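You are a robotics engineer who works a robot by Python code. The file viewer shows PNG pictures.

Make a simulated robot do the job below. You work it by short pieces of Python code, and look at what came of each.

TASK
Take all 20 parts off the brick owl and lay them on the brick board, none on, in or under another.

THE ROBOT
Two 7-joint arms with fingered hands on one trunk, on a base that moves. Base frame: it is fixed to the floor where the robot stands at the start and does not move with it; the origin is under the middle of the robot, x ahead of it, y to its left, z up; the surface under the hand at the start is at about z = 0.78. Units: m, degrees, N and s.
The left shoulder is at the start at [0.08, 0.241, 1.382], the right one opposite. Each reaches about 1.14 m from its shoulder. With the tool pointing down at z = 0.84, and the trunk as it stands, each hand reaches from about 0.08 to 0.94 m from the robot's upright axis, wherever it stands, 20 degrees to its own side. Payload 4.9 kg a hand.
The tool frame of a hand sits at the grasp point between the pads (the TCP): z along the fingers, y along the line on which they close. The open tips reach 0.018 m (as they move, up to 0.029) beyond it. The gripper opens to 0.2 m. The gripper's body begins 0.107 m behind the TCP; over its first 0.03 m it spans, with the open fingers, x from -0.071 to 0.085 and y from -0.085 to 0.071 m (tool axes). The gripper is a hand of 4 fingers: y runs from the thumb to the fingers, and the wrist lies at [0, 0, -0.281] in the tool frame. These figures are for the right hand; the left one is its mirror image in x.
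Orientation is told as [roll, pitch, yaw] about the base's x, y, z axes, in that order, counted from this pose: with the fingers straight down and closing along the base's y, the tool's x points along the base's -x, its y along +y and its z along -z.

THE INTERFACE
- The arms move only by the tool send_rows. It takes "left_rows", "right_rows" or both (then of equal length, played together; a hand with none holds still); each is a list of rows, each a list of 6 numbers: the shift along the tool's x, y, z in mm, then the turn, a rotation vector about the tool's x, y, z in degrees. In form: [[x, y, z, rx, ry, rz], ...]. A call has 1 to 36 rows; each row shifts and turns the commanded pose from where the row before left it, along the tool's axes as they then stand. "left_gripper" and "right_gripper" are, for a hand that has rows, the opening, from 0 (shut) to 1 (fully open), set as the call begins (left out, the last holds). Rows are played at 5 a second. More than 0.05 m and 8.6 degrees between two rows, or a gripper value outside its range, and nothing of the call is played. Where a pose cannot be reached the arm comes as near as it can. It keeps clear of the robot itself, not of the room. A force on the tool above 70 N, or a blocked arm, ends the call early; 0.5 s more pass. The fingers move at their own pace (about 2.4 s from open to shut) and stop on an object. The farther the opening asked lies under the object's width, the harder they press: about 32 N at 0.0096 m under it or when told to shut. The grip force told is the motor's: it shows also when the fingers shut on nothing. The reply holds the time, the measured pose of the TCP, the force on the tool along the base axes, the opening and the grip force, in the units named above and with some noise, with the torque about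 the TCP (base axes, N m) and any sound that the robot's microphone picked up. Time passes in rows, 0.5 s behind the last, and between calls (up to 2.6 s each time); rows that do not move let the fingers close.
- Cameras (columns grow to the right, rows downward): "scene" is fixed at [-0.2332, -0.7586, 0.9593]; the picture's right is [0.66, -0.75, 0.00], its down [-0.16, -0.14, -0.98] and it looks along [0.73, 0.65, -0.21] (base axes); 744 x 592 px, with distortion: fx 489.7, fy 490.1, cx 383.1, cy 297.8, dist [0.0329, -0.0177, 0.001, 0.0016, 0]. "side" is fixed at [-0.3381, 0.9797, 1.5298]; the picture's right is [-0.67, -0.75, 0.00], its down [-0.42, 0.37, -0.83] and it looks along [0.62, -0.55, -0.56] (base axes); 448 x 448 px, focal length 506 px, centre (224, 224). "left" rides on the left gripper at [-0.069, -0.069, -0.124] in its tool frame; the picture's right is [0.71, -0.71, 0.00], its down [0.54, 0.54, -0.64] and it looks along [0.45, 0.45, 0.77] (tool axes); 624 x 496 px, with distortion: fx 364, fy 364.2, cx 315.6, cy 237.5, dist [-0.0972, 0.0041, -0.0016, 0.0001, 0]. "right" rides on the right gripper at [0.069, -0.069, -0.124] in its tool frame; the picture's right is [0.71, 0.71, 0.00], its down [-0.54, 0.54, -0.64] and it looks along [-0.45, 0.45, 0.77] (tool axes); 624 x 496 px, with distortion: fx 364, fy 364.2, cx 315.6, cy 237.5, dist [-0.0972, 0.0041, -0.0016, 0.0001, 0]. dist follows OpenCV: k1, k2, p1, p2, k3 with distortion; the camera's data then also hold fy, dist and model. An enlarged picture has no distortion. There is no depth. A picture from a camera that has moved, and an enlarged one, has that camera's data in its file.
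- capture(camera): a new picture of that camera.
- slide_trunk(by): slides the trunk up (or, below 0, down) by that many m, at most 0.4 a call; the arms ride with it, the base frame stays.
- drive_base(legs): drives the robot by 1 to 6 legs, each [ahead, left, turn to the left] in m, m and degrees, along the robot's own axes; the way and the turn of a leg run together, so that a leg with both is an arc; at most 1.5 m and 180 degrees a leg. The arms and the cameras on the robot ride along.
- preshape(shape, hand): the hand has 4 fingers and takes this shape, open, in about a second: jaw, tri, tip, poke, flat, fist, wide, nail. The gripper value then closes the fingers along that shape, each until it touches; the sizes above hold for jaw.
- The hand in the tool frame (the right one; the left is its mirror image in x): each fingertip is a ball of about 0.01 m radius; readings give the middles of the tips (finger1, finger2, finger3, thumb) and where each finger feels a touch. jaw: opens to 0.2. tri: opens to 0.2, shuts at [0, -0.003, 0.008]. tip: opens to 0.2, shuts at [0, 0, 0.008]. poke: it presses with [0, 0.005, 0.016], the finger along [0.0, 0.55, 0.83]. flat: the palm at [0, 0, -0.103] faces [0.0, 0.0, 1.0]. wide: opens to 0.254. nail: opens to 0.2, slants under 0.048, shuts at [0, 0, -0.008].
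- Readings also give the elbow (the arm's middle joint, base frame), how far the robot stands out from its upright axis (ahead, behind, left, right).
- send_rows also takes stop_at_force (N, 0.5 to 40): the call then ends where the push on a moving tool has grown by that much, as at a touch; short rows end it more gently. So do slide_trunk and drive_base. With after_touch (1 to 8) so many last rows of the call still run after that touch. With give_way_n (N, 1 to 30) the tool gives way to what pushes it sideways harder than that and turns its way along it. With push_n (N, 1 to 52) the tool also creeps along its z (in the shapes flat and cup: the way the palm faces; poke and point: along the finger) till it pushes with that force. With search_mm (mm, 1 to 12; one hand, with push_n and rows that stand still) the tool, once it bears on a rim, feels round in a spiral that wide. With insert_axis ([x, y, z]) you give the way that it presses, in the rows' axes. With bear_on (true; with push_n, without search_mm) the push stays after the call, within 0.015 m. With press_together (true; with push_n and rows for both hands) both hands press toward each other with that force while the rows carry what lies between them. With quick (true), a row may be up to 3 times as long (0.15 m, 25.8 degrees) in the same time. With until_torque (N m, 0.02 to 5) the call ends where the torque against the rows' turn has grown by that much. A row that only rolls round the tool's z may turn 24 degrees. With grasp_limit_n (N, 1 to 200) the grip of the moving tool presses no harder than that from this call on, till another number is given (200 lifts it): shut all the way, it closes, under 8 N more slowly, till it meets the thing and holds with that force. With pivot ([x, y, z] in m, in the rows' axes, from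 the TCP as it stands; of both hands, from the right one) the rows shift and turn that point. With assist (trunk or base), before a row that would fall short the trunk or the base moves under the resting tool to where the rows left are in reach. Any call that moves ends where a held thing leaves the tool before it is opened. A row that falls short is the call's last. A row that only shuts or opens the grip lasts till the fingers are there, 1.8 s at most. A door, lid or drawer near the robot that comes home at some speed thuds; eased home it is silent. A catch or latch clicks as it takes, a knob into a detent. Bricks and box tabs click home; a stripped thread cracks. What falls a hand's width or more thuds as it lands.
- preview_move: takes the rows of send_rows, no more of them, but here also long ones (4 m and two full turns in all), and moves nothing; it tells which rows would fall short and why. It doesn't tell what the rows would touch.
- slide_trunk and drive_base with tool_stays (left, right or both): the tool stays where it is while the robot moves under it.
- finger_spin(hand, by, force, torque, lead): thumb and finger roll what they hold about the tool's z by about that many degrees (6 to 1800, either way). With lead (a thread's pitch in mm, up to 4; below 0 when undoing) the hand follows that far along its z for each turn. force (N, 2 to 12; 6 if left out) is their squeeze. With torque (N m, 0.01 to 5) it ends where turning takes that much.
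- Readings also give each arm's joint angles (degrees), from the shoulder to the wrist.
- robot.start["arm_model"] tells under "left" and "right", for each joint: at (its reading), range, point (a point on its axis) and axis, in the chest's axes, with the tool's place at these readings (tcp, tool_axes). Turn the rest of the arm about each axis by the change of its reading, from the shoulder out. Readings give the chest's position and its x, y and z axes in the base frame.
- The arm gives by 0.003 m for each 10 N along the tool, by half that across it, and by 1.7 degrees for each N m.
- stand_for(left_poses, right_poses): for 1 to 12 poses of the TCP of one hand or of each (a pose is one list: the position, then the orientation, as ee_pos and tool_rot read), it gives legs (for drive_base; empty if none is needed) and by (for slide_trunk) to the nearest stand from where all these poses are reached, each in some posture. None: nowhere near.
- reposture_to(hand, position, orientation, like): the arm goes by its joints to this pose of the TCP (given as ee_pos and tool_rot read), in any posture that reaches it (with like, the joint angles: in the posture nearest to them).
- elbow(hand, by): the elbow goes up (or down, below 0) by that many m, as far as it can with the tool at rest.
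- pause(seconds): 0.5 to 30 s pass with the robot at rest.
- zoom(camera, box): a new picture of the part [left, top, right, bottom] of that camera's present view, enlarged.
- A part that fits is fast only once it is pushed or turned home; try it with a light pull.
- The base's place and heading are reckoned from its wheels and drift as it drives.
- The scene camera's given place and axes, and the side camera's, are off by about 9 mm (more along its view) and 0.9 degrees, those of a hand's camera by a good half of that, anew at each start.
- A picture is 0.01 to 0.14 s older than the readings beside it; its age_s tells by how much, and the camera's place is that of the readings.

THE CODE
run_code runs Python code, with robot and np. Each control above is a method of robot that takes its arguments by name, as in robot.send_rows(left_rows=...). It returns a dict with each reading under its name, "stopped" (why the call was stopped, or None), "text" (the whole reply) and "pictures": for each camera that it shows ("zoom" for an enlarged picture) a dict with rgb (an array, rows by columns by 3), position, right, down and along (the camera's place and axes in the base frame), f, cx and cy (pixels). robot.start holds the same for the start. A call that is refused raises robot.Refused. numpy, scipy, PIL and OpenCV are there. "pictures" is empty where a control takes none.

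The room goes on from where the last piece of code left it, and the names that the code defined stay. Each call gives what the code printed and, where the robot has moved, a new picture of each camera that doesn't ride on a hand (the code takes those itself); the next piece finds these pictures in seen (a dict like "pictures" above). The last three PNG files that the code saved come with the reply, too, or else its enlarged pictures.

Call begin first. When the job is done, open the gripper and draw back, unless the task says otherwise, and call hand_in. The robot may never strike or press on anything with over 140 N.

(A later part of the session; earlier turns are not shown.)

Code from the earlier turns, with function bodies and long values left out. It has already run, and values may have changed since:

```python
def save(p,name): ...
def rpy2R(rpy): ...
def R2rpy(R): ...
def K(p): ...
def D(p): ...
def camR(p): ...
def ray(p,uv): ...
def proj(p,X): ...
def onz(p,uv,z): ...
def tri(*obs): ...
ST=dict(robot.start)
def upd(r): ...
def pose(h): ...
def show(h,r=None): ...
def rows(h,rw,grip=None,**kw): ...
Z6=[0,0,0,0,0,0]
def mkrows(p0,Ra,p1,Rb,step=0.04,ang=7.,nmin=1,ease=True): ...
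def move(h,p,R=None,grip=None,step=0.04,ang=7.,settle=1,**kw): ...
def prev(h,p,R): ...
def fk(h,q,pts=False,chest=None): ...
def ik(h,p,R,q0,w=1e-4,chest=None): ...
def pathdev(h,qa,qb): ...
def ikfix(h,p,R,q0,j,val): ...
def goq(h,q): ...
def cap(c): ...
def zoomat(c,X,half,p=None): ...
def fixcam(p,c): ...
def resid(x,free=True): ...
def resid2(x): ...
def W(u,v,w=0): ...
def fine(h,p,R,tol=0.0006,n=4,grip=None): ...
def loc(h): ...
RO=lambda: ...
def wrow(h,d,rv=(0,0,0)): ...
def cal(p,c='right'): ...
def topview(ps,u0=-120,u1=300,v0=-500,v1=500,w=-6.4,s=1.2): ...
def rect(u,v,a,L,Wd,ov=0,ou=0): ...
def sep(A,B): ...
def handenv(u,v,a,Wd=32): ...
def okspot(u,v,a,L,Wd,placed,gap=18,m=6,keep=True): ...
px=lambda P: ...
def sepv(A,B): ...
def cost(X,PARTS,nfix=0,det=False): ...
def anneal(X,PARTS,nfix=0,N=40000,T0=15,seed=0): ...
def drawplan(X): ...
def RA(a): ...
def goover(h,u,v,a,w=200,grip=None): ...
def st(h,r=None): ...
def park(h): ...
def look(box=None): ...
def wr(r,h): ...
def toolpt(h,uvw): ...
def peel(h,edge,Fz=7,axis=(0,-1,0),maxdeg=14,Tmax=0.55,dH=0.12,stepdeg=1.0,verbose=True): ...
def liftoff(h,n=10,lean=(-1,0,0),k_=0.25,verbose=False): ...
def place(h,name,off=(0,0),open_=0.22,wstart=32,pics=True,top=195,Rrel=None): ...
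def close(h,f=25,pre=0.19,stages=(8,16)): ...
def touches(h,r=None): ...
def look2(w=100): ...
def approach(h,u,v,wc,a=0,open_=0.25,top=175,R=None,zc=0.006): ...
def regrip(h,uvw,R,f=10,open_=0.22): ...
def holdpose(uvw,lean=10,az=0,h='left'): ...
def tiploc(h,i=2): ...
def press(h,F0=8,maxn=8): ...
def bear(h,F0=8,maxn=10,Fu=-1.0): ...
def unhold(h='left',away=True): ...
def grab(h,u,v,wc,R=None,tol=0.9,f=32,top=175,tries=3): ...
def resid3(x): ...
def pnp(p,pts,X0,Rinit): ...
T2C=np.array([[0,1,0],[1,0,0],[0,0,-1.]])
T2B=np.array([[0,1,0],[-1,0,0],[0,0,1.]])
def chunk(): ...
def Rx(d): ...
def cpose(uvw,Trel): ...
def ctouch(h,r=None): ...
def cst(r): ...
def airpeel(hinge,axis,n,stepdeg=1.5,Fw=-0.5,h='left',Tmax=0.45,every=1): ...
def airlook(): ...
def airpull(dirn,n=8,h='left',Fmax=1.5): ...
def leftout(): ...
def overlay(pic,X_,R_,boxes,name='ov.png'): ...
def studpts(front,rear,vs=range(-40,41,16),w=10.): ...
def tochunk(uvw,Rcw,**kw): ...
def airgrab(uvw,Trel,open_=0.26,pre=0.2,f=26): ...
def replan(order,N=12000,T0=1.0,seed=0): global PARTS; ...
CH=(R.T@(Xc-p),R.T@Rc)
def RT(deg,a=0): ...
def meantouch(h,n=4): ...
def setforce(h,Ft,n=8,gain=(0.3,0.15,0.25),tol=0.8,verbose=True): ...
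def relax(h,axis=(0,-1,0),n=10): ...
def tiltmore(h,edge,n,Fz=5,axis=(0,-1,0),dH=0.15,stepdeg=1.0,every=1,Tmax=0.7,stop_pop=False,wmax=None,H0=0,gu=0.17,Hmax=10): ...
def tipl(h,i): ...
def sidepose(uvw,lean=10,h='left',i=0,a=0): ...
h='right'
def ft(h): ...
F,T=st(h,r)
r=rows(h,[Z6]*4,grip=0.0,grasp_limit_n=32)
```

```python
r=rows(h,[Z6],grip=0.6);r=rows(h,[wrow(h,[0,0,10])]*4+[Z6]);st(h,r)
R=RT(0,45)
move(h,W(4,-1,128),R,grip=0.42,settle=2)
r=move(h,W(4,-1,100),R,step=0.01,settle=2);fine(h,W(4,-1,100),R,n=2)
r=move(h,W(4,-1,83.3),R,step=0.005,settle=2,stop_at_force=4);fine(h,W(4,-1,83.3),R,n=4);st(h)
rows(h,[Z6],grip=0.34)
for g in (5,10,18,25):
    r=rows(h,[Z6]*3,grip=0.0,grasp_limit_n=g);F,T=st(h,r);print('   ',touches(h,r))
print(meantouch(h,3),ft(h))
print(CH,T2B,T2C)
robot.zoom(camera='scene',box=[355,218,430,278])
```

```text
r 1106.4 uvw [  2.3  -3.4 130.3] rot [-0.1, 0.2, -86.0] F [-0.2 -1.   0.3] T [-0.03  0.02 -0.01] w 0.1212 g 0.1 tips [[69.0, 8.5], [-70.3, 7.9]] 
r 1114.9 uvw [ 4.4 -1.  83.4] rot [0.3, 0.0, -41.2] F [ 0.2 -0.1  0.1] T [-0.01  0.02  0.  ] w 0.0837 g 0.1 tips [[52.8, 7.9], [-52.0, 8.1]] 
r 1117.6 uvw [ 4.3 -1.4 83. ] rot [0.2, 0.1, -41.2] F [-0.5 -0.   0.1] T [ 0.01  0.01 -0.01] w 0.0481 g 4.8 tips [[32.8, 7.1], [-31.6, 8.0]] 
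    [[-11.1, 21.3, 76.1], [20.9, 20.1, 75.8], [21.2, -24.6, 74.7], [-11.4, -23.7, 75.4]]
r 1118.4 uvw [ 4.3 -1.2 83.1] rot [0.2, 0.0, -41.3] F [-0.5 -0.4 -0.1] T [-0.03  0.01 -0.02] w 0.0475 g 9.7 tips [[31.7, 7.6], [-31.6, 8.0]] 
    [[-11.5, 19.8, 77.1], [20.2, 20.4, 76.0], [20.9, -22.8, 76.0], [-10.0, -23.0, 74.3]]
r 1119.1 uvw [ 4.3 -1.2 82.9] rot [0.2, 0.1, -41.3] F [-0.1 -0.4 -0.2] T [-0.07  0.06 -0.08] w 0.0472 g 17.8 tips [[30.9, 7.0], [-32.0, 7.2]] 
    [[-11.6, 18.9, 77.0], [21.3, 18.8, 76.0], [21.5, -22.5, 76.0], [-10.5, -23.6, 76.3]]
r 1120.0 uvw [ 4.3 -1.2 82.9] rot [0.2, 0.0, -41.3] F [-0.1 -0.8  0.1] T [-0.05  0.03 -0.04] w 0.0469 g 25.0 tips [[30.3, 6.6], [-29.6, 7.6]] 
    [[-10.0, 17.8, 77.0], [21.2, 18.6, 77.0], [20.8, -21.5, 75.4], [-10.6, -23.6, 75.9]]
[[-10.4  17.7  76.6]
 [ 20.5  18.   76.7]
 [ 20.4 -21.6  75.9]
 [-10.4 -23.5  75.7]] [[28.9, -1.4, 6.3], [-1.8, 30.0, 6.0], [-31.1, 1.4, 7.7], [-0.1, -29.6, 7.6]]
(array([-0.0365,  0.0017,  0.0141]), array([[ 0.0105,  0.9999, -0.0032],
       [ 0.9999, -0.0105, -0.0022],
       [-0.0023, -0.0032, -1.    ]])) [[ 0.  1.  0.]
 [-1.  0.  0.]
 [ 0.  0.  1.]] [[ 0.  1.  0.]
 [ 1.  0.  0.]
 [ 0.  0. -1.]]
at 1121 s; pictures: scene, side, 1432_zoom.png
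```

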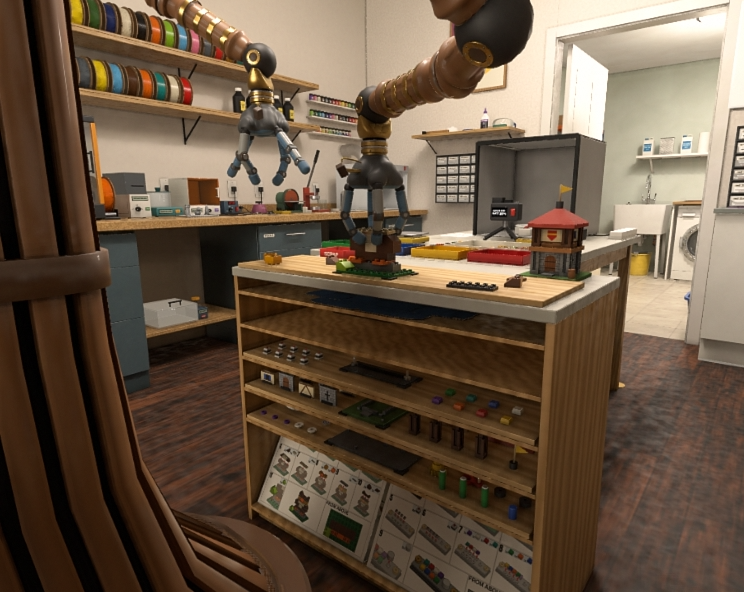

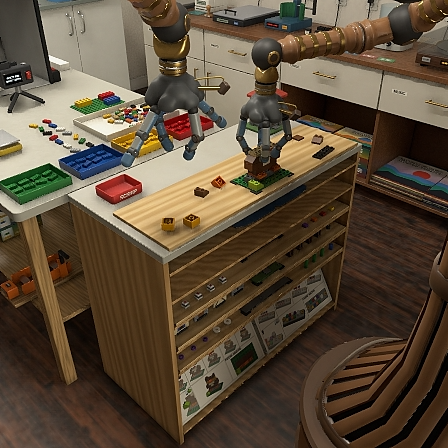

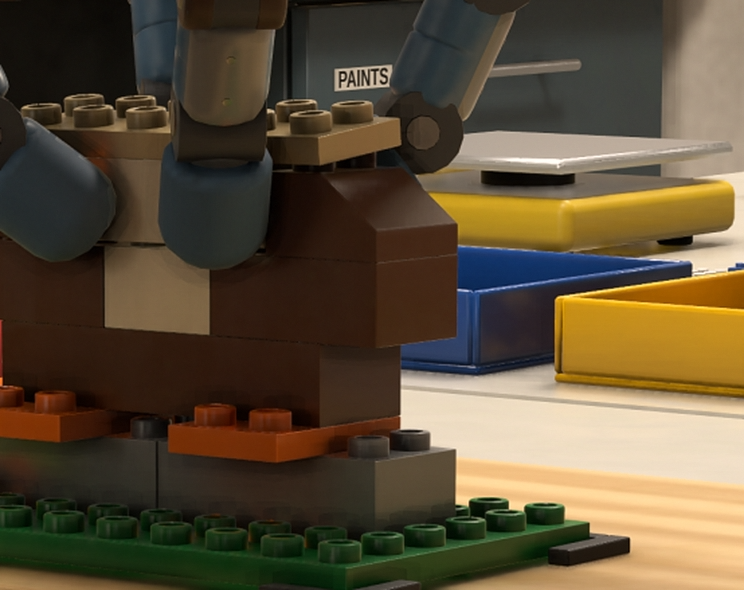

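```python
r=rows(h,[Z6,Z6]);F,T=wr(r,h)
for k in range(16):
    d=[np.clip(F[0]*0.15,-.6,.6),np.clip(F[1]*0.1,-.6,.6),-1.2]
    r=rows(h,[wrow(h,d),Z6,Z6]);F,T=wr(r,h)
    if k%2==1 or 'heard' in r['text']: st(h,r);print('    ',touches(h,r))
    if F[2]>27 or r['stopped'] or min(q[2] for q in touches(h,r))<71: break
st(h,r);print('    ',touches(h,r),ft(h))
robot.zoom(camera='scene',box=[355,218,430,278]);robot.zoom(camera='side',box=[228,140,288,200])
```

```text
r 1124.1 uvw [ 3.  -2.8 83. ] rot [0.4, 0.1, -41.2] F [-1.1 -1.5  2.4] T [-0.02 -0.07  0.02] w 0.0477 g 24.7 tips [[30.0, 6.0], [-29.6, 7.6]] 
     [[-12.8, 16.7, 77.0], [19.0, 16.0, 76.1], [20.4, -24.2, 75.8], [-12.3, -23.9, 75.7]]
r 1126.3 uvw [ 3.  -2.9 82.8] rot [0.4, 0.1, -41.3] F [ 1.  -0.8  7. ] T [ 0.02 -0.02 -0.01] w 0.0476 g 24.6 tips [[30.0, 6.0], [-29.6, 7.6]] 
     [[-12.7, 16.7, 76.6], [19.1, 17.4, 77.7], [20.7, -24.0, 75.7], [-13.0, -24.0, 75.7]]
r 1128.5 uvw [ 3.  -3.  82.5] rot [0.4, 0.1, -41.3] F [-0.4 -0.8 14.6] T [ 0.04  0.05 -0.07] w 0.0477 g 25.3 tips [[30.0, 6.0], [-29.6, 7.6]] 
     [[-12.4, 16.9, 76.4], [19.3, 17.1, 77.2], [19.4, -23.1, 75.4], [-13.3, -24.2, 75.4]]
r 1130.7 uvw [ 2.7 -2.4 78.6] rot [0.0, 0.0, -41.6] F [-1.4  0.1 15.8] T [-0.16  0.04 -0.24] w 0.0483 g 24.8 tips [[28.5, 5.3], [-28.5, 4.4]] 
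     [[-11.7, 10.2, 74.7], [20.6, 12.3, 74.1], [20.9, -17.2, 73.5], [-12.2, -21.5, 73.2]]
r 1132.1 uvw [ 3.4 -3.8 78.1] rot [0.1, 0.0, -41.6] F [-3.3 -0.8 16.2] T [-0.14  0.03 -0.27] w 0.0473 g 25.1 tips [[26.7, 4.5], [-28.5, 4.4]] 
     [[-11.3, 7.6, 75.6], [20.9, 9.6, 72.9], [21.7, -18.4, 73.1], [-10.6, -23.5, 73.2]]
r 1133.8 uvw [ 2.   0.9 75. ] rot [0.4, 0.1, -41.7] F [-3.   1.1 17.5] T [ 0.02  0.02 -0.3 ] w 0.0469 g 25.0 tips [[24.3, 2.0], [-28.5, 4.4]] 
     [[-11.0, 10.0, 74.2], [19.9, 11.6, 72.0], [20.5, -10.8, 71.6], [-12.2, -18.1, 70.0]]
r 1133.8 uvw [ 2.   0.9 75. ] rot [0.4, 0.1, -41.7] F [-3.   1.1 17.5] T [ 0.02  0.02 -0.3 ] w 0.0469 g 25.0 tips [[24.3, 2.0], [-28.5, 4.4]] 
     [[-11.0, 10.0, 74.2], [19.9, 11.6, 72.0], [20.5, -10.8, 71.6], [-12.2, -18.1, 70.0]] [[20.8, -8.9, 0.8], [-8.8, 24.3, 2.0], [-25.0, 10.5, 4.3], [-0.5, -28.5, 4.4]]
at 1134 s; pictures: scene, side, 1447_zoom.png, 1448_zoom.png
```

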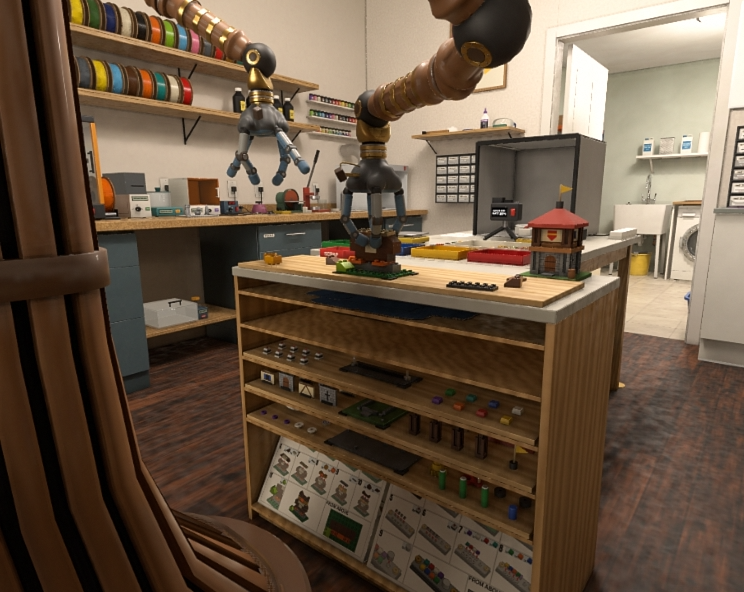

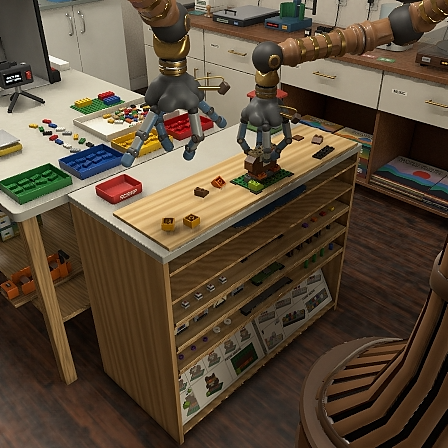

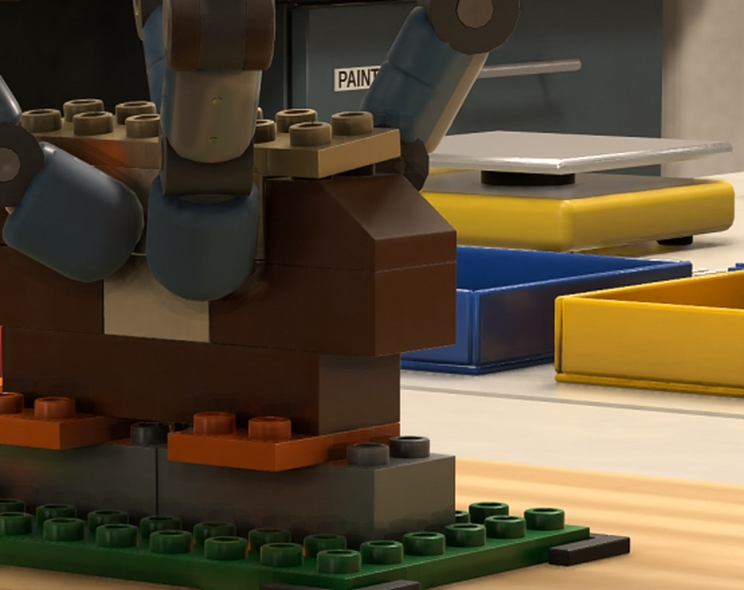

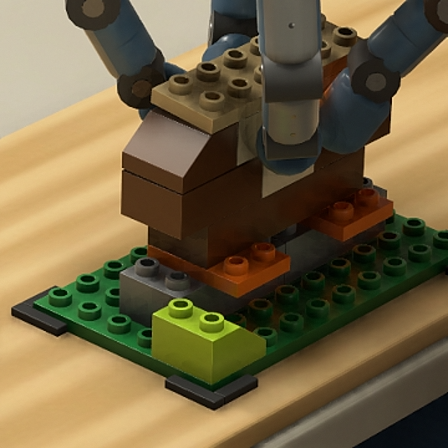

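```python
setforce(h,np.array([0.,0,2.5]),n=6,verbose=False);st(h)
r=rows(h,[Z6]*2,grip=0.42);r=rows(h,[wrow(h,[0,0,12])]*4+[wrow(h,[0,0,25])]*2+[Z6]);st(h,r)
move(h,W(0,0,185),RA(0),settle=1)
upd(robot.preshape(shape='tip',hand='right'));r=rows(h,[Z6],grip=0.27);print(ft(h))
zoomat('right',W(0,0,80),130)
ok=approach(h,4,-1,75,R=RT(12),zc=0.008,open_=0.27,top=150)
close(h,10,stages=(5,));print(meantouch(h,3))
robot.zoom(camera='scene',box=[355,218,430,278]);robot.zoom(camera='side',box=[228,140,288,200])
```

```text
r 1138.7 uvw [ 1.5 -0.6 75.7] rot [0.2, 0.3, -41.5] F [ 0.4 -0.   4.5] T [ 0.07 -0.04 -0.19] w 0.0468 g 25.4 tips [[25.5, 3.4], [-28.5, 5.8]] 
r 1142.5 uvw [  0.1  -0.2 173.7] rot [0.1, 0.4, -40.9] F [-0.8 -0.4 -0.7] T [-0.03  0.01  0.01] w 0.0845 g 0.0 tips [[52.5, 8.2], [-51.3, 8.7]] 
[[142.3, 0.4, -10.6], [0.0, 35.8, 7.9], [-145.2, 0.3, -12.8], [0.3, -37.1, 8.1]]
r 1158.4 uvw [ 3.1 -0.3 83.5] rot [12.1, 0.0, -86.0] F [-0.3 -0.3  0.1] T [ 0.02 -0.01  0.  ] w 0.0529 g 0.1 tips [[35.8, 7.9], [-37.1, 8.1]] 
r 1160.8 uvw [ 3.  -0.3 83.9] rot [12.1, 0.0, -86.0] F [ 0.1 -0.   0.6] T [ 0.02  0.02 -0.02] w 0.0374 g 4.9 tips [[22.9, 6.1], [-25.1, 5.9]] 
   touch uvw [[19.3, 0.1, 82.9], [-12.0, -0.2, 72.0]]
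r 1161.6 uvw [ 3.  -0.3 83.7] rot [12.0, 0.0, -86.0] F [-0.2 -0.3  0.8] T [ 0.    0.03 -0.03] w 0.0371 g 10.2 tips [[22.9, 6.1], [-25.1, 5.9]] 
   touch uvw [[19.8, -0.6, 82.7], [-12.0, -0.2, 71.7]]
[[ 19.5  -0.6  83.6]
 [-12.   -0.6  72.3]]
at 1163 s; pictures: scene, side, 1463_zoom.png, 1479_zoom.png, 1480_zoom.png
```

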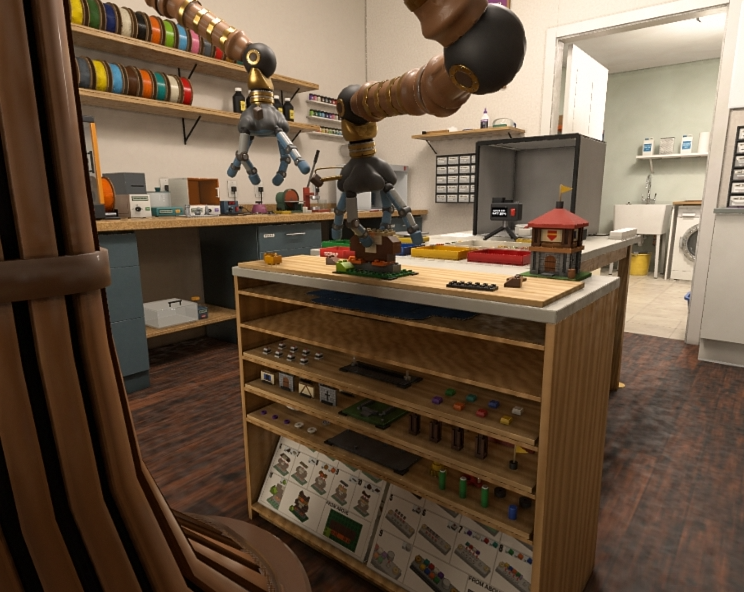

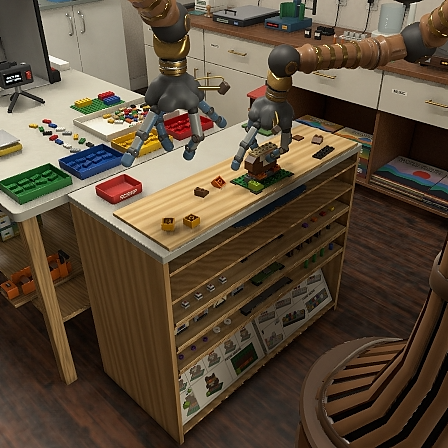

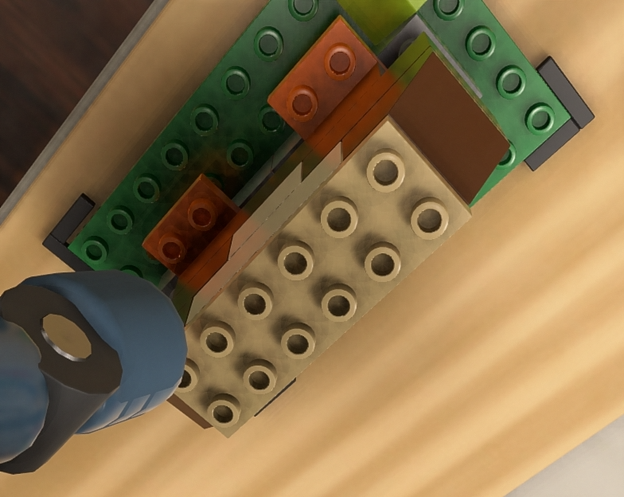

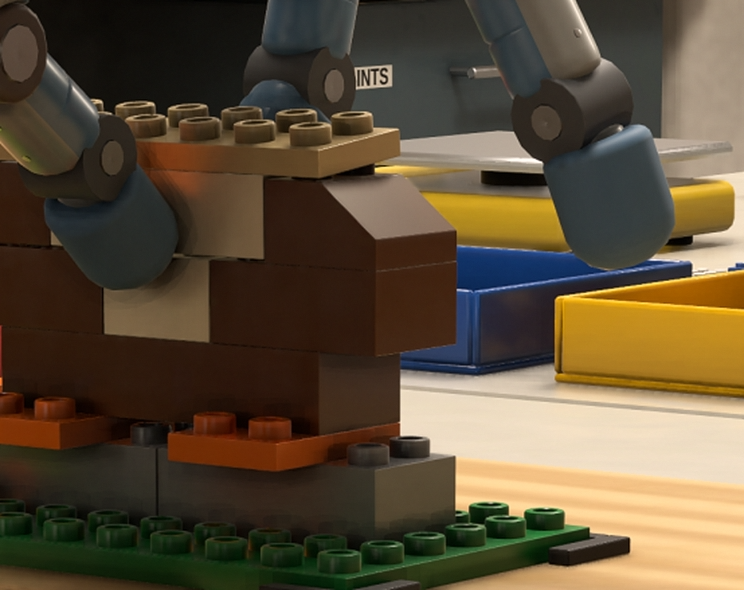

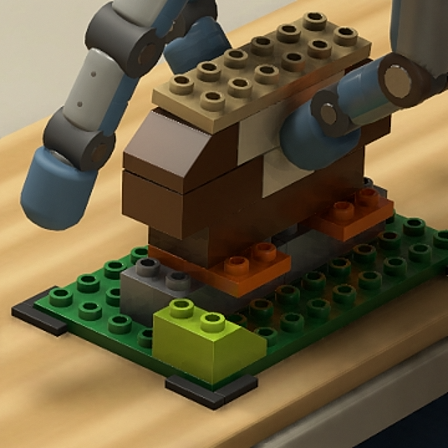

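```python
t=regrip(h,(2.7,-0.5,80.7),RT(12),open_=0.24)
for g in (18,25,32):
    r=rows(h,[Z6]*2,grip=0.0,grasp_limit_n=g);F,T=st(h,r);print('   ',touches(h,r))
setforce(h,np.array([-1.5,0,3]),n=4,verbose=False);st(h)
print(tiltmore(h,(-12.3,0,64),8,Fz=3,dH=0.075,Hmax=8,H0=0.5,gu=0.22,Tmax=0.8))
robot.zoom(camera='scene',box=[355,218,430,278]);robot.zoom(camera='side',box=[228,140,288,200])
```

```text
r 1168.6 uvw [ 3.3  0.1 79.3] rot [12.4, 0.1, -86.3] F [ 0.  -0.1 -0.3] T [ 0.06 -0.01  0.01] w 0.0482 g 0.0 tips [[33.2, 8.3], [-34.2, 7.5]] 
r 1171.0 uvw [ 3.   0.1 79.1] rot [12.2, 0.1, -86.3] F [-0.3 -0.   0.3] T [ 0.    0.03 -0.02] w 0.0282 g 4.8 tips [[23.2, 7.1], [-23.8, 7.6]] 
   touch uvw [[20.2, -0.5, 75.4], [-12.1, 0.6, 65.4]]
r 1171.8 uvw [ 3.1  0.1 79. ] rot [12.1, 0.1, -86.3] F [-0.3 -0.3  0.3] T [-0.01  0.09  0.02] w 0.0286 g 10.0 tips [[23.3, 8.0], [-22.7, 8.1]] 
   touch uvw [[19.9, 0.8, 77.2], [-11.3, 0.3, 66.4]]
[[ 19.9  -0.1  76.4]
 [-11.4   0.2  65.9]]
r 1173.6 uvw [ 3.   0.1 78.8] rot [12.1, 0.1, -86.3] F [-0.8 -0.1 -0.1] T [ 0.02  0.1  -0.01] w 0.0293 g 18.1 tips [[23.3, 8.0], [-23.0, 7.7]] 
    [[20.1, 0.2, 76.4], [-11.2, 0.7, 67.0]]
r 1174.1 uvw [ 2.9  0.1 79. ] rot [12.0, 0.2, -86.3] F [-1.1 -0.1 -0.4] T [0.   0.17 0.01] w 0.0287 g 24.8 tips [[22.8, 7.1], [-23.0, 7.7]] 
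    [[19.7, -0.6, 75.8], [-11.8, -0.7, 66.4]]
r 1174.8 uvw [ 2.8  0.1 78.8] rot [12.0, 0.2, -86.3] F [-1.5 -0.2 -0. ] T [-0.01  0.19 -0.04] w 0.029 g 31.9 tips [[22.0, 7.4], [-22.1, 6.9]] 
    [[19.7, -0.0, 76.0], [-10.9, 0.4, 67.0]]
r 1178.1 uvw [ 2.8 -0.1 79.3] rot [12.1, 0.1, -86.5] F [-0.1 -0.9  1.8] T [ 0.02  0.16 -0.01] w 0.0293 g 31.8 tips [[22.4, 7.2], [-22.1, 6.9]] 
r 1179.3 uvw [ 2.7  0.  79.1] rot [12.8, 0.2, -86.4] F [-1.8 -1.2  2. ] T [-0.    0.26  0.02] w 0.0294 g 32.0 tips [[22.4, 7.2], [-22.3, 6.5]] 
      [[20.6, -0.1, 76.2], [-10.6, 0.1, 67.6]]
r 1180.0 uvw [ 2.3  0.1 79.3] rot [13.7, 0.0, -86.4] F [-2.  -1.4  2.1] T [-0.03  0.35 -0.04] w 0.0285 g 32.1 tips [[22.4, 7.2], [-22.2, 7.3]] 
      [[19.9, 0.1, 77.8], [-11.3, 0.9, 67.0]]
r 1180.7 uvw [ 2.2 -0.1 79.3] rot [14.4, 0.0, -86.4] F [-3.1 -0.3  2.8] T [ 0.02  0.42 -0.04] w 0.0284 g 31.7 tips [[22.4, 7.2], [-22.2, 7.3]] 
      [[19.8, -0.5, 77.8], [-10.6, 0.2, 66.5]]
r 1181.4 uvw [ 2.1 -0.1 79.4] rot [15.4, 0.2, -86.4] F [-5.1 -1.   2.4] T [ 0.02  0.49 -0.03] w 0.0284 g 31.8 tips [[22.4, 7.2], [-22.2, 7.3]] 
      [[20.2, -0.4, 78.1], [-10.3, 0.1, 66.1]]
r 1182.1 uvw [ 3.4 -0.6 78.4] rot [16.2, 0.3, -86.3] F [-5.2 -1.7  2. ] T [ 0.01  0.51 -0.02] w 0.0284 g 32.2 tips [[23.2, 8.5], [-22.2, 7.3]] 
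      [[21.1, -0.9, 77.0], [-9.3, -0.6, 64.9]]
r 1182.8 uvw [ 3.1 -0.6 78.4] rot [17.4, 0.2, -86.3] F [-4.6 -1.9  3.2] T [-0.02  0.53 -0.02] w 0.0286 g 32.0 tips [[23.2, 8.5], [-22.2, 7.3]] 
      [[21.4, -0.9, 77.7], [-9.7, -1.3, 65.2]]
r 1183.5 uvw [ 2.9 -0.7 78.4] rot [18.2, 0.0, -86.2] F [-5.5 -1.3  2.9] T [-0.03  0.53 -0.06] w 0.0286 g 32.2 tips [[23.2, 8.5], [-22.2, 7.3]] 
      [[20.1, -0.6, 78.4], [-9.6, -0.4, 65.4]]
r 1184.2 uvw [ 0.8 -1.  78. ] rot [19.1, 0.1, -86.2] F [-7.2 -1.1  2.3] T [ 0.03  0.61 -0.01] w 0.0286 g 32.0 tips [[23.2, 8.5], [-22.2, 7.3]] ['heard: pop']
      [[19.1, -0.9, 77.9], [-11.2, -1.0, 65.6]]
end
at 1184 s; pictures: scene, side, 1512_zoom.png, 1513_zoom.png
```

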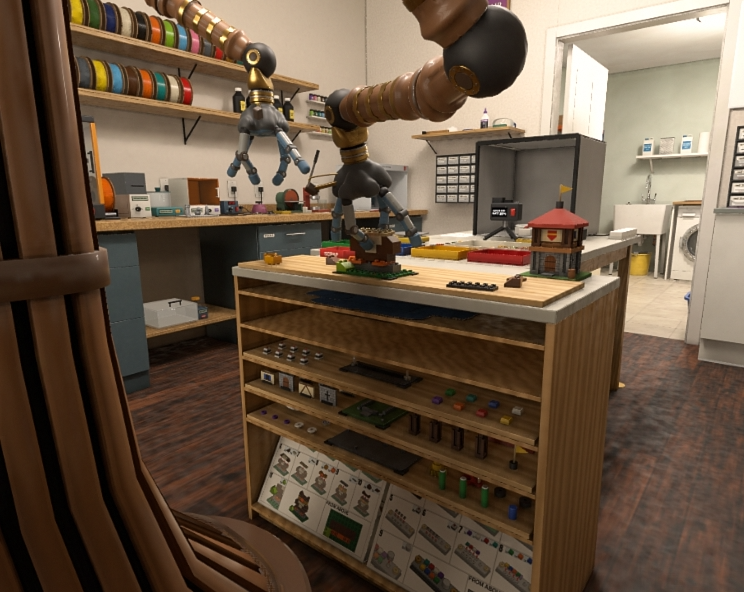

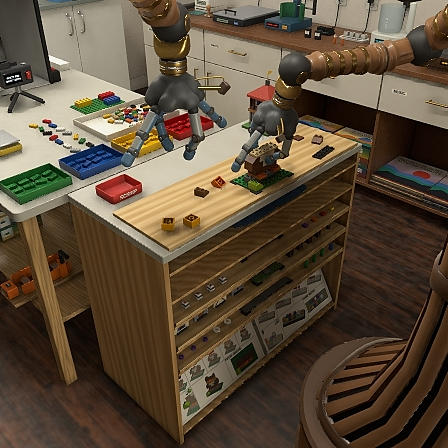

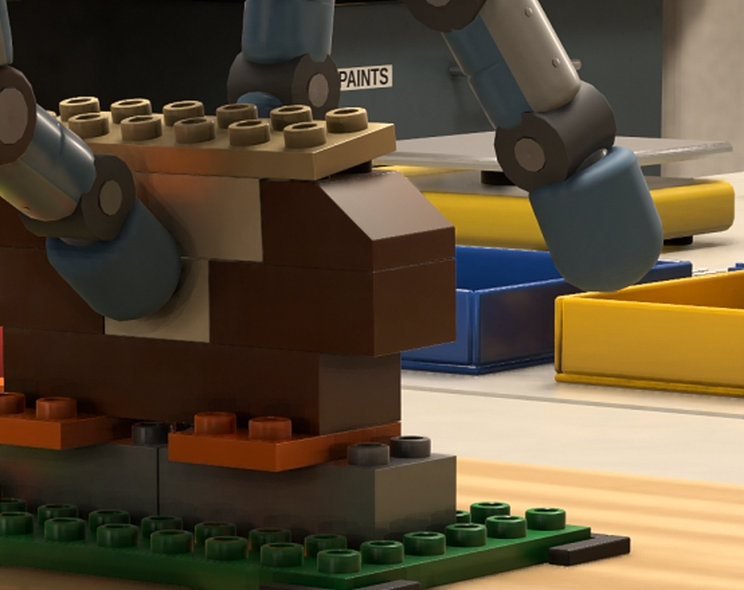

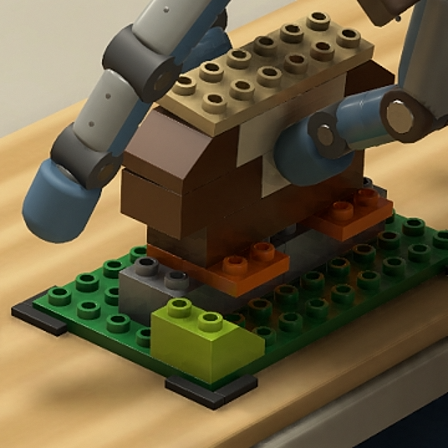

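```python
print(tiltmore(h,(-12.8,0,64),9,Fz=2.5,dH=0.075,Hmax=8,H0=0.3,gu=0.22,Tmax=0.8))
robot.zoom(camera='scene',box=[355,218,430,278]);robot.zoom(camera='side',box=[228,140,288,200])
```

```text
r 1185.4 uvw [ 0.3 -1.  78.2] rot [20.0, 0.3, -86.1] F [-6.3 -0.2  1.1] T [ 0.02  0.58 -0.04] w 0.0283 g 31.7 tips [[23.2, 8.5], [-22.2, 7.3]] 
      [[18.6, -0.4, 78.4], [-11.6, -0.7, 65.7]]
r 1186.1 uvw [ 0.3 -0.9 78.2] rot [20.9, -0.1, -86.2] F [-7.4 -0.8  1.3] T [0.01 0.66 0.  ] w 0.0283 g 32.0 tips [[23.2, 8.5], [-22.2, 7.3]] ['heard: pop']
      [[18.4, -1.0, 79.5], [-11.2, -1.1, 65.4]]
r 1186.8 uvw [ 0.6 -0.3 79.5] rot [21.9, 0.0, -86.0] F [-8.7 -0.3  0.4] T [-0.    0.68 -0.03] w 0.0283 g 32.7 tips [[23.2, 8.5], [-22.2, 7.3]] 
      [[18.3, 0.1, 80.3], [-12.3, -0.1, 66.1]]
r 1187.5 uvw [-0.6  0.5 77.2] rot [23.0, 0.1, -86.0] F [-7.3 -0.2  2.6] T [-0.01  0.64 -0.04] w 0.0287 g 32.1 tips [[23.2, 8.5], [-22.2, 7.3]] 
      [[17.0, 0.5, 78.7], [-12.5, 1.1, 63.5]]
r 1188.4 uvw [-0.9  0.6 77.5] rot [24.0, 0.0, -86.3] F [-9.1 -1.2  0.1] T [-0.01  0.74 -0.03] w 0.0283 g 32.1 tips [[23.2, 8.5], [-22.2, 7.3]] ['heard: pop, pop']
      [[17.4, 0.4, 78.0], [-13.1, 1.1, 64.0]]
r 1189.1 uvw [-1.6 -0.8 79.2] rot [24.9, 0.0, -86.2] F [-9.  -1.3  3. ] T [-0.01  0.72 -0.01] w 0.0283 g 31.8 tips [[23.2, 8.5], [-22.2, 7.3]] 
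      [[17.4, -0.6, 80.1], [-13.7, -1.3, 64.6]]
r 1189.8 uvw [-2.5 -1.  79.1] rot [26.0, 0.1, -86.1] F [-8.1  0.6  3.4] T [0.04 0.74 0.01] w 0.0283 g 32.5 tips [[23.2, 8.5], [-22.2, 7.3]] 
      [[15.1, -1.0, 81.0], [-14.1, -1.3, 64.1]]
r 1190.5 uvw [-2.8 -0.9 79.2] rot [26.9, 0.2, -86.0] F [-9.4  0.1  3. ] T [ 0.03  0.78 -0.02] w 0.0283 g 32.3 tips [[23.2, 8.5], [-22.2, 7.3]] 
      [[15.7, -1.2, 80.7], [-14.3, -0.6, 64.0]]
r 1191.2 uvw [-3.8  0.4 78.9] rot [28.0, 0.2, -86.2] F [-8.   1.   0.9] T [ 0.04  0.69 -0.03] w 0.0283 g 31.6 tips [[23.2, 8.5], [-22.2, 7.3]] 
      [[14.3, -0.3, 81.3], [-15.4, 0.3, 64.0]]
end
at 1191 s; pictures: scene, side, 1525_zoom.png, 1526_zoom.png
```

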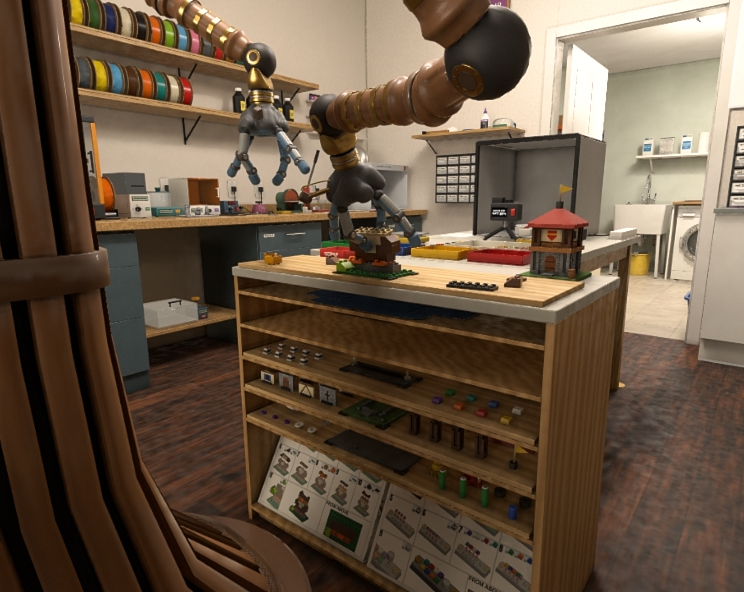

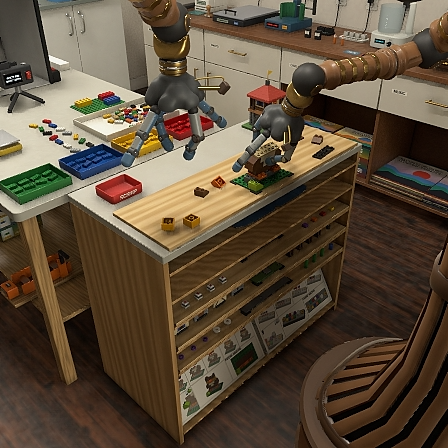

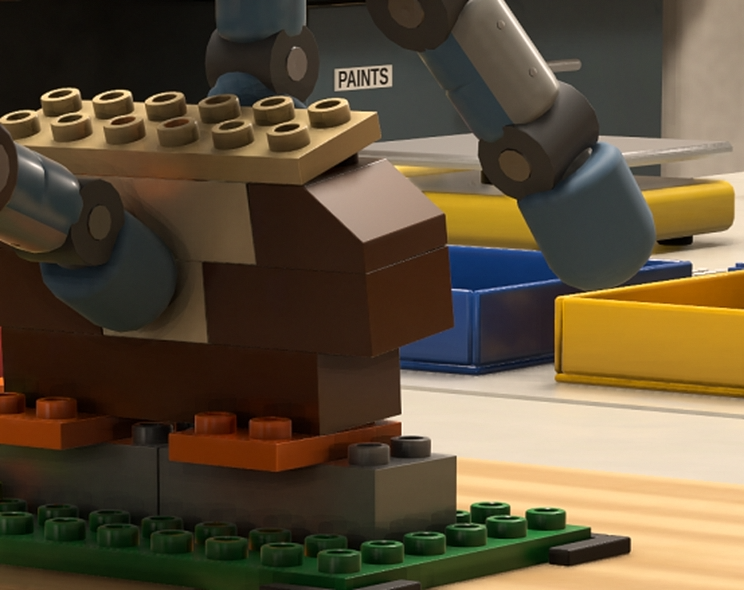

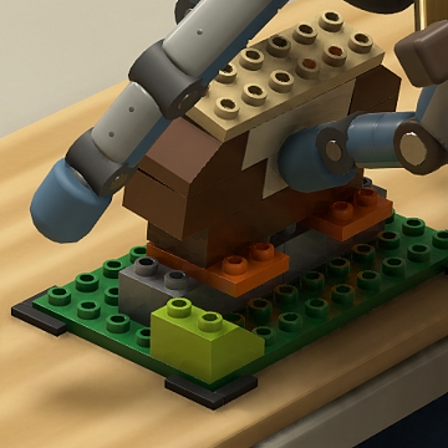

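```python
relax(h,n=10)
r=rows(h,[Z6]*2,grip=0.3);st(h,r)
p,R=pose(h);r=move(h,p-R[:,2]*0.03+[0,0,0.03],None,step=0.012,settle=0);st(h,r)
move(h,W(0,0,180),RA(0),settle=1)
upd(robot.preshape(shape='jaw',hand='right'));r=rows(h,[Z6],grip=0.55)
move(h,W(5,-0.5,130),RA(0),settle=2)
robot.zoom(camera='scene',box=[355,218,430,278]);robot.zoom(camera='side',box=[228,140,288,200]);zoomat('right',W(0,0,80),150)
```

```text
r 1196.6 uvw [-1.4 -0.5 80.1] rot [21.9, 0.1, -86.4] F [-1.8  1.9  2.2] T [ 0.05  0.29 -0.05] w 0.0292 g 32.2 tips [[20.7, 5.9], [-24.0, 8.5]] ['heard: pop']
r 1198.7 uvw [-0.3 -0.1 80. ] rot [20.5, 0.1, -86.5] F [-1.2  1.8  3.1] T [ 0.01  0.2  -0.02] w 0.0292 g 32.1 tips [[20.7, 5.9], [-24.0, 8.5]] 
r 1200.4 uvw [-0.6 -0.6 77.9] rot [20.8, 0.1, -86.4] F [-0.5  0.3  1.3] T [ 0.03 -0.02  0.01] w 0.0597 g 0.0 tips [[39.1, 8.4], [-39.2, 7.9]] 
r 1202.2 uvw [-11.4  -1.4 136.8] rot [20.8, 0.1, -86.4] F [-0.4 -0.1 -0.4] T [0.01 0.01 0.02] w 0.0602 g 0.0 tips [[39.6, 8.3], [-39.2, 7.9]]
at 1208 s; pictures: scene, side, 1545_zoom.png, 1546_zoom.png, 1548_zoom.png
```

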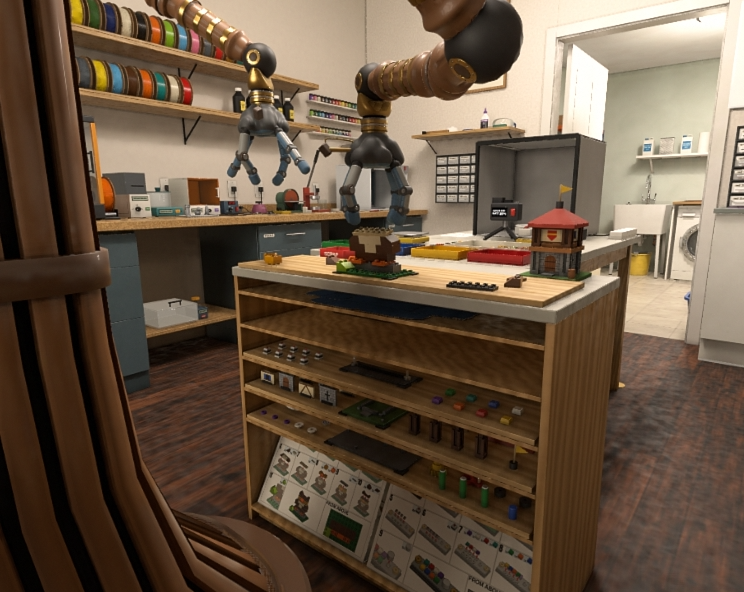

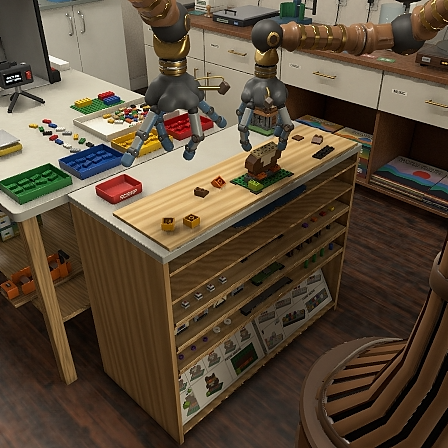

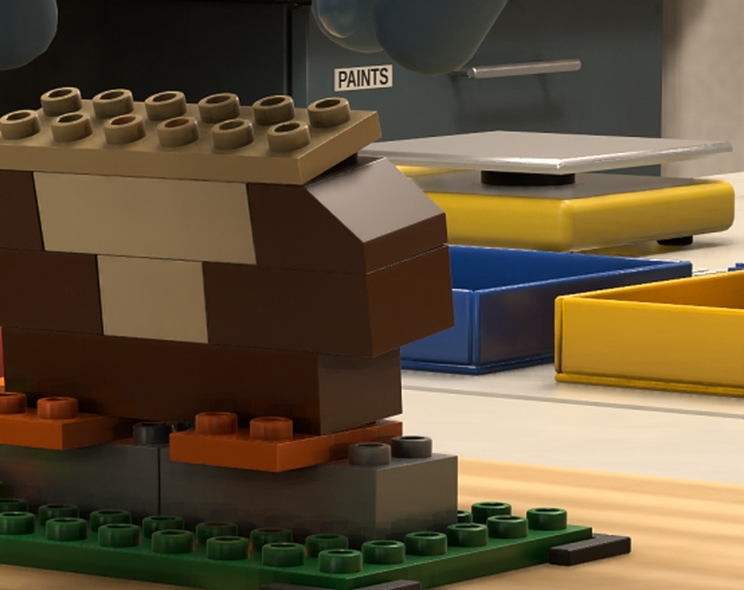

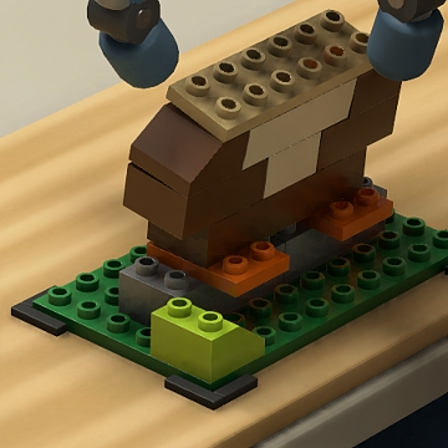

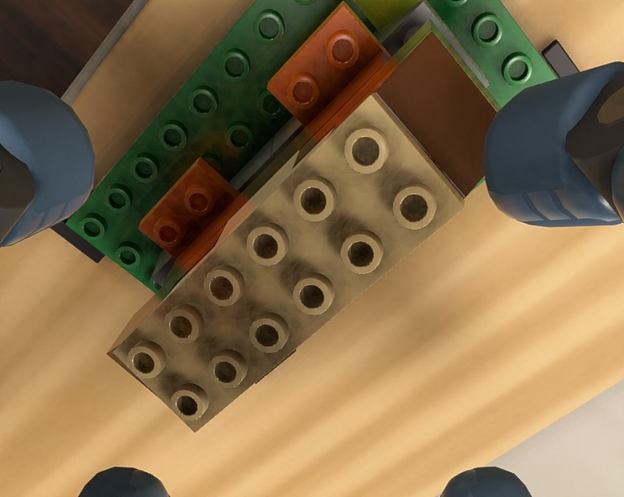

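```python
def pressslopes(u0,Fmax=30,Hb=3):
    h='right'
    r=move(h,W(u0,-0.5,103),RA(0),step=0.008,settle=2,stop_at_force=4)
    fine(h,W(u0,-0.5,103),RA(0),n=2)
    r=rows(h,[wrow(h,[0,0,-1.5])]*14,stop_at_force=3);F,T=st(h,r);print(touches(h,r))
    for k in range(30):
        d=[np.clip((F[0]+min(Hb,0.2*F[2]))*0.2,-.8,.8),np.clip(F[1]*0.2,-1,1),-1.3]
        r=rows(h,[wrow(h,d),Z6,Z6]);F,T=wr(r,h)
        if k%4==3 or 'heard' in r['text']: st(h,r);print('    ',touches(h,r))
        if F[2]>Fmax or r['stopped']: break
    st(h,r);print('    ',touches(h,r))
pressslopes(3,30,2.5)
robot.zoom(camera='scene',box=[355,218,430,278]);robot.zoom(camera='side',box=[228,140,288,200])
```

```text
r 1213.5 uvw [ 3.5  0.5 94.5] rot [0.2, -0.1, -85.7] F [ 0.2 -0.7  1.4] T [-0.07  0.02  0.  ] w 0.1099 g 0.0 tips [[63.8, 8.6], [-64.9, 7.6]] ['stopped in row 8 (right hand): the force on the tool changed by as much as was asked; the commanded pose now l']
[[5.3, -60.1, 79.2]]
r 1216.9 uvw [ 3.3 -0.1 92.7] rot [0.1, -0.3, -85.9] F [ 0.4 -2.1  8.8] T [-0.29 -0.   -0.03] w 0.1098 g 0.1 tips [[63.8, 8.6], [-64.9, 7.6]] 
     [[3.3, 59.6, 78.5], [5.5, -61.4, 78.8]]
r 1219.7 uvw [ 4.3 -0.2 88.9] rot [0.2, -0.1, -85.8] F [-0.5 -0.1 16.1] T [-0.2   0.   -0.04] w 0.1102 g 0.1 tips [[63.8, 8.6], [-64.9, 7.6]] 
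     [[5.6, 61.3, 74.7], [6.0, -61.7, 76.7]]
r 1221.9 uvw [ 6.   1.6 90.2] rot [0.2, -0.3, -85.8] F [ 0.8 -1.1 21.4] T [-0.33  0.03  0.01] w 0.1102 g 0.0 tips [[63.8, 8.6], [-64.9, 7.6]] ['heard: click']
     [[5.6, 62.5, 76.0], [6.8, -59.3, 77.3]]
r 1223.6 uvw [ 9.2 -2.2 89.5] rot [0.2, 0.1, -85.8] F [ 0.  -1.  25.2] T [-0.24 -0.   -0.04] w 0.1102 g 0.1 tips [[63.8, 8.6], [-64.9, 7.6]] ['heard: click, click']
     [[7.9, 59.3, 77.1], [9.9, -62.6, 76.2]]
r 1224.3 uvw [ 9.3 -1.5 88.3] rot [0.2, 0.1, -85.8] F [-0.7 -1.4 27.8] T [-0.18  0.06 -0.02] w 0.1102 g 0.0 tips [[63.8, 8.6], [-64.9, 7.6]] ['heard: click, click']
     [[8.3, 60.0, 75.7], [9.4, -62.3, 75.9]]
r 1225.4 uvw [ 9.2 -1.6 88.5] rot [0.2, 0.2, -85.8] F [-1.  -0.4 30.3] T [-0.33  0.04  0.02] w 0.1102 g 0.1 tips [[63.8, 8.6], [-64.9, 7.6]] 
     [[9.6, 59.5, 73.9], [9.4, -63.0, 75.4]]
at 1225 s; pictures: scene, side, 1568_zoom.png, 1569_zoom.png
```

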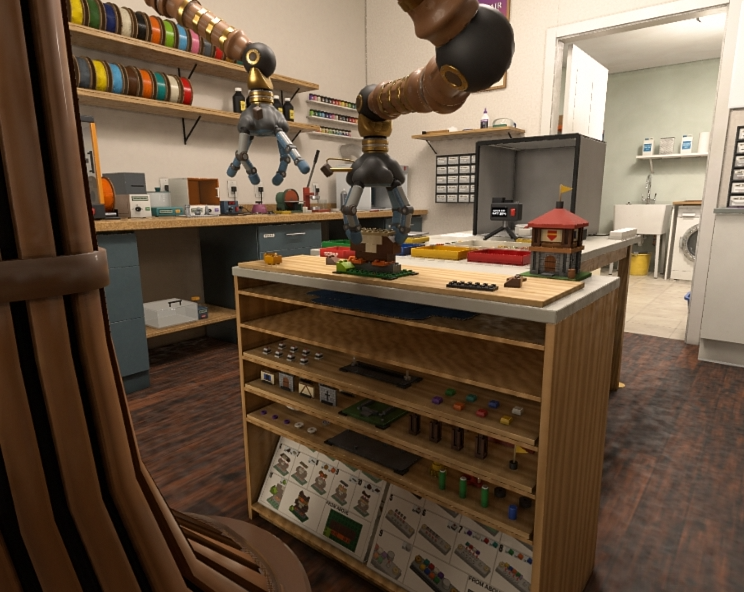

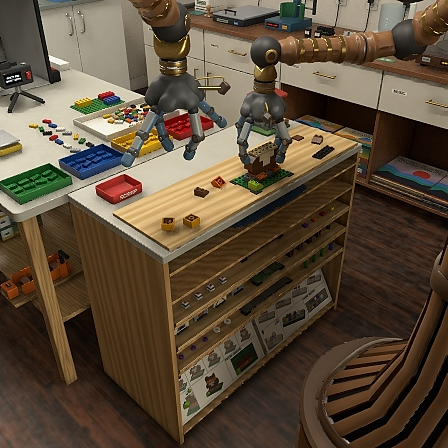

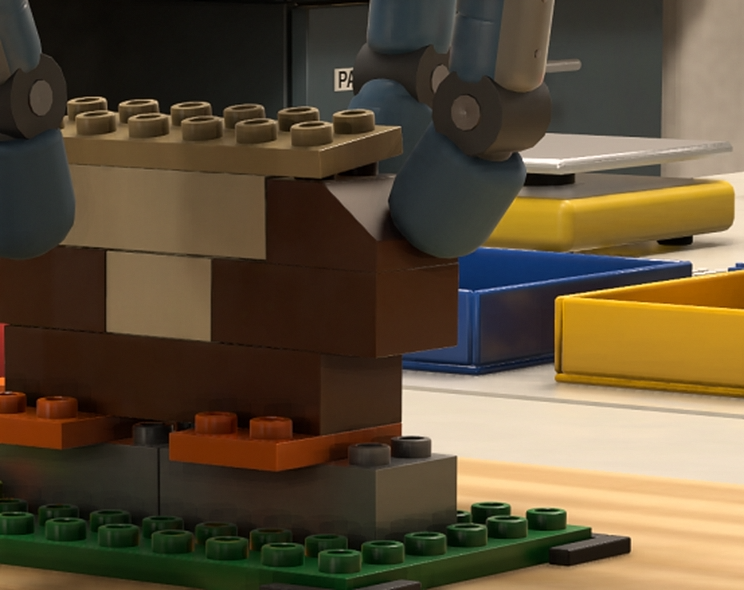

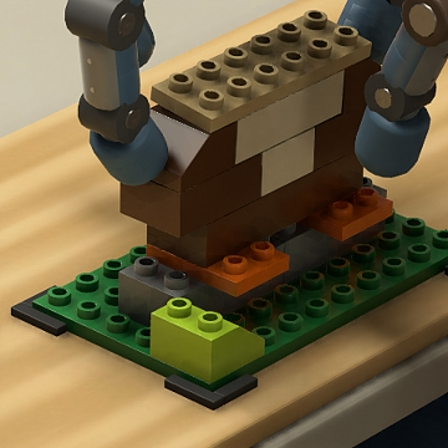

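```python
r=rows(h,[wrow(h,[0,0,3])]*6+[wrow(h,[0,0,10])]*3+[Z6]);st(h,r)
R=RT(0,45)
move(h,W(4,-0.5,130),R,grip=0.42,settle=2)
r=move(h,W(4,-0.5,108),R,step=0.01,settle=2);fine(h,W(4,-0.5,108),R,n=2)
r=move(h,W(4,-0.5,95.8),R,step=0.005,settle=2,stop_at_force=4);fine(h,W(4,-0.5,95.8),R,n=5);st(h)
rows(h,[Z6],grip=0.34)
for g in (5,10):
    r=rows(h,[Z6]*3,grip=0.0,grasp_limit_n=g);F,T=st(h,r)
print(meantouch(h,4),ft(h))
robot.zoom(camera='scene',box=[355,218,430,278])
```

```text
r 1227.6 uvw [  7.6  -1.4 124.3] rot [0.0, 0.3, -85.8] F [-0.8  0.1  0.2] T [ 0.02 -0.    0.01] w 0.1093 g 0.0 tips [[63.8, 8.6], [-64.9, 7.6]] 
r 1239.4 uvw [ 5.1 -0.3 95.4] rot [0.0, 0.0, -40.9] F [ 0.2 -0.1 -0.3] T [ 0.01 -0.01  0.02] w 0.0827 g 0.0 tips [[50.6, 8.1], [-52.2, 7.8]] 
r 1242.1 uvw [ 5.  -0.4 94.9] rot [0.0, 0.0, -40.9] F [-0.4 -0.2  0. ] T [0.02 0.01 0.  ] w 0.0483 g 5.3 tips [[33.2, 7.4], [-33.3, 8.5]] 
r 1242.8 uvw [ 5.1 -0.4 95. ] rot [0.1, 0.0, -40.9] F [0.  0.1 0. ] T [ 0.01 -0.01  0.01] w 0.0474 g 9.9 tips [[31.8, 6.3], [-31.7, 8.3]] 
[[-11.   20.6  88.2]
 [ 21.   22.   87.6]
 [ 20.5 -21.6  87.4]
 [-10.6 -23.   86.8]] [[31.2, -1.5, 6.8], [-1.3, 31.8, 6.3], [-30.7, 1.8, 8.1], [0.5, -31.7, 8.3]]
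at 1244 s; pictures: scene, side, 1589_zoom.png
```

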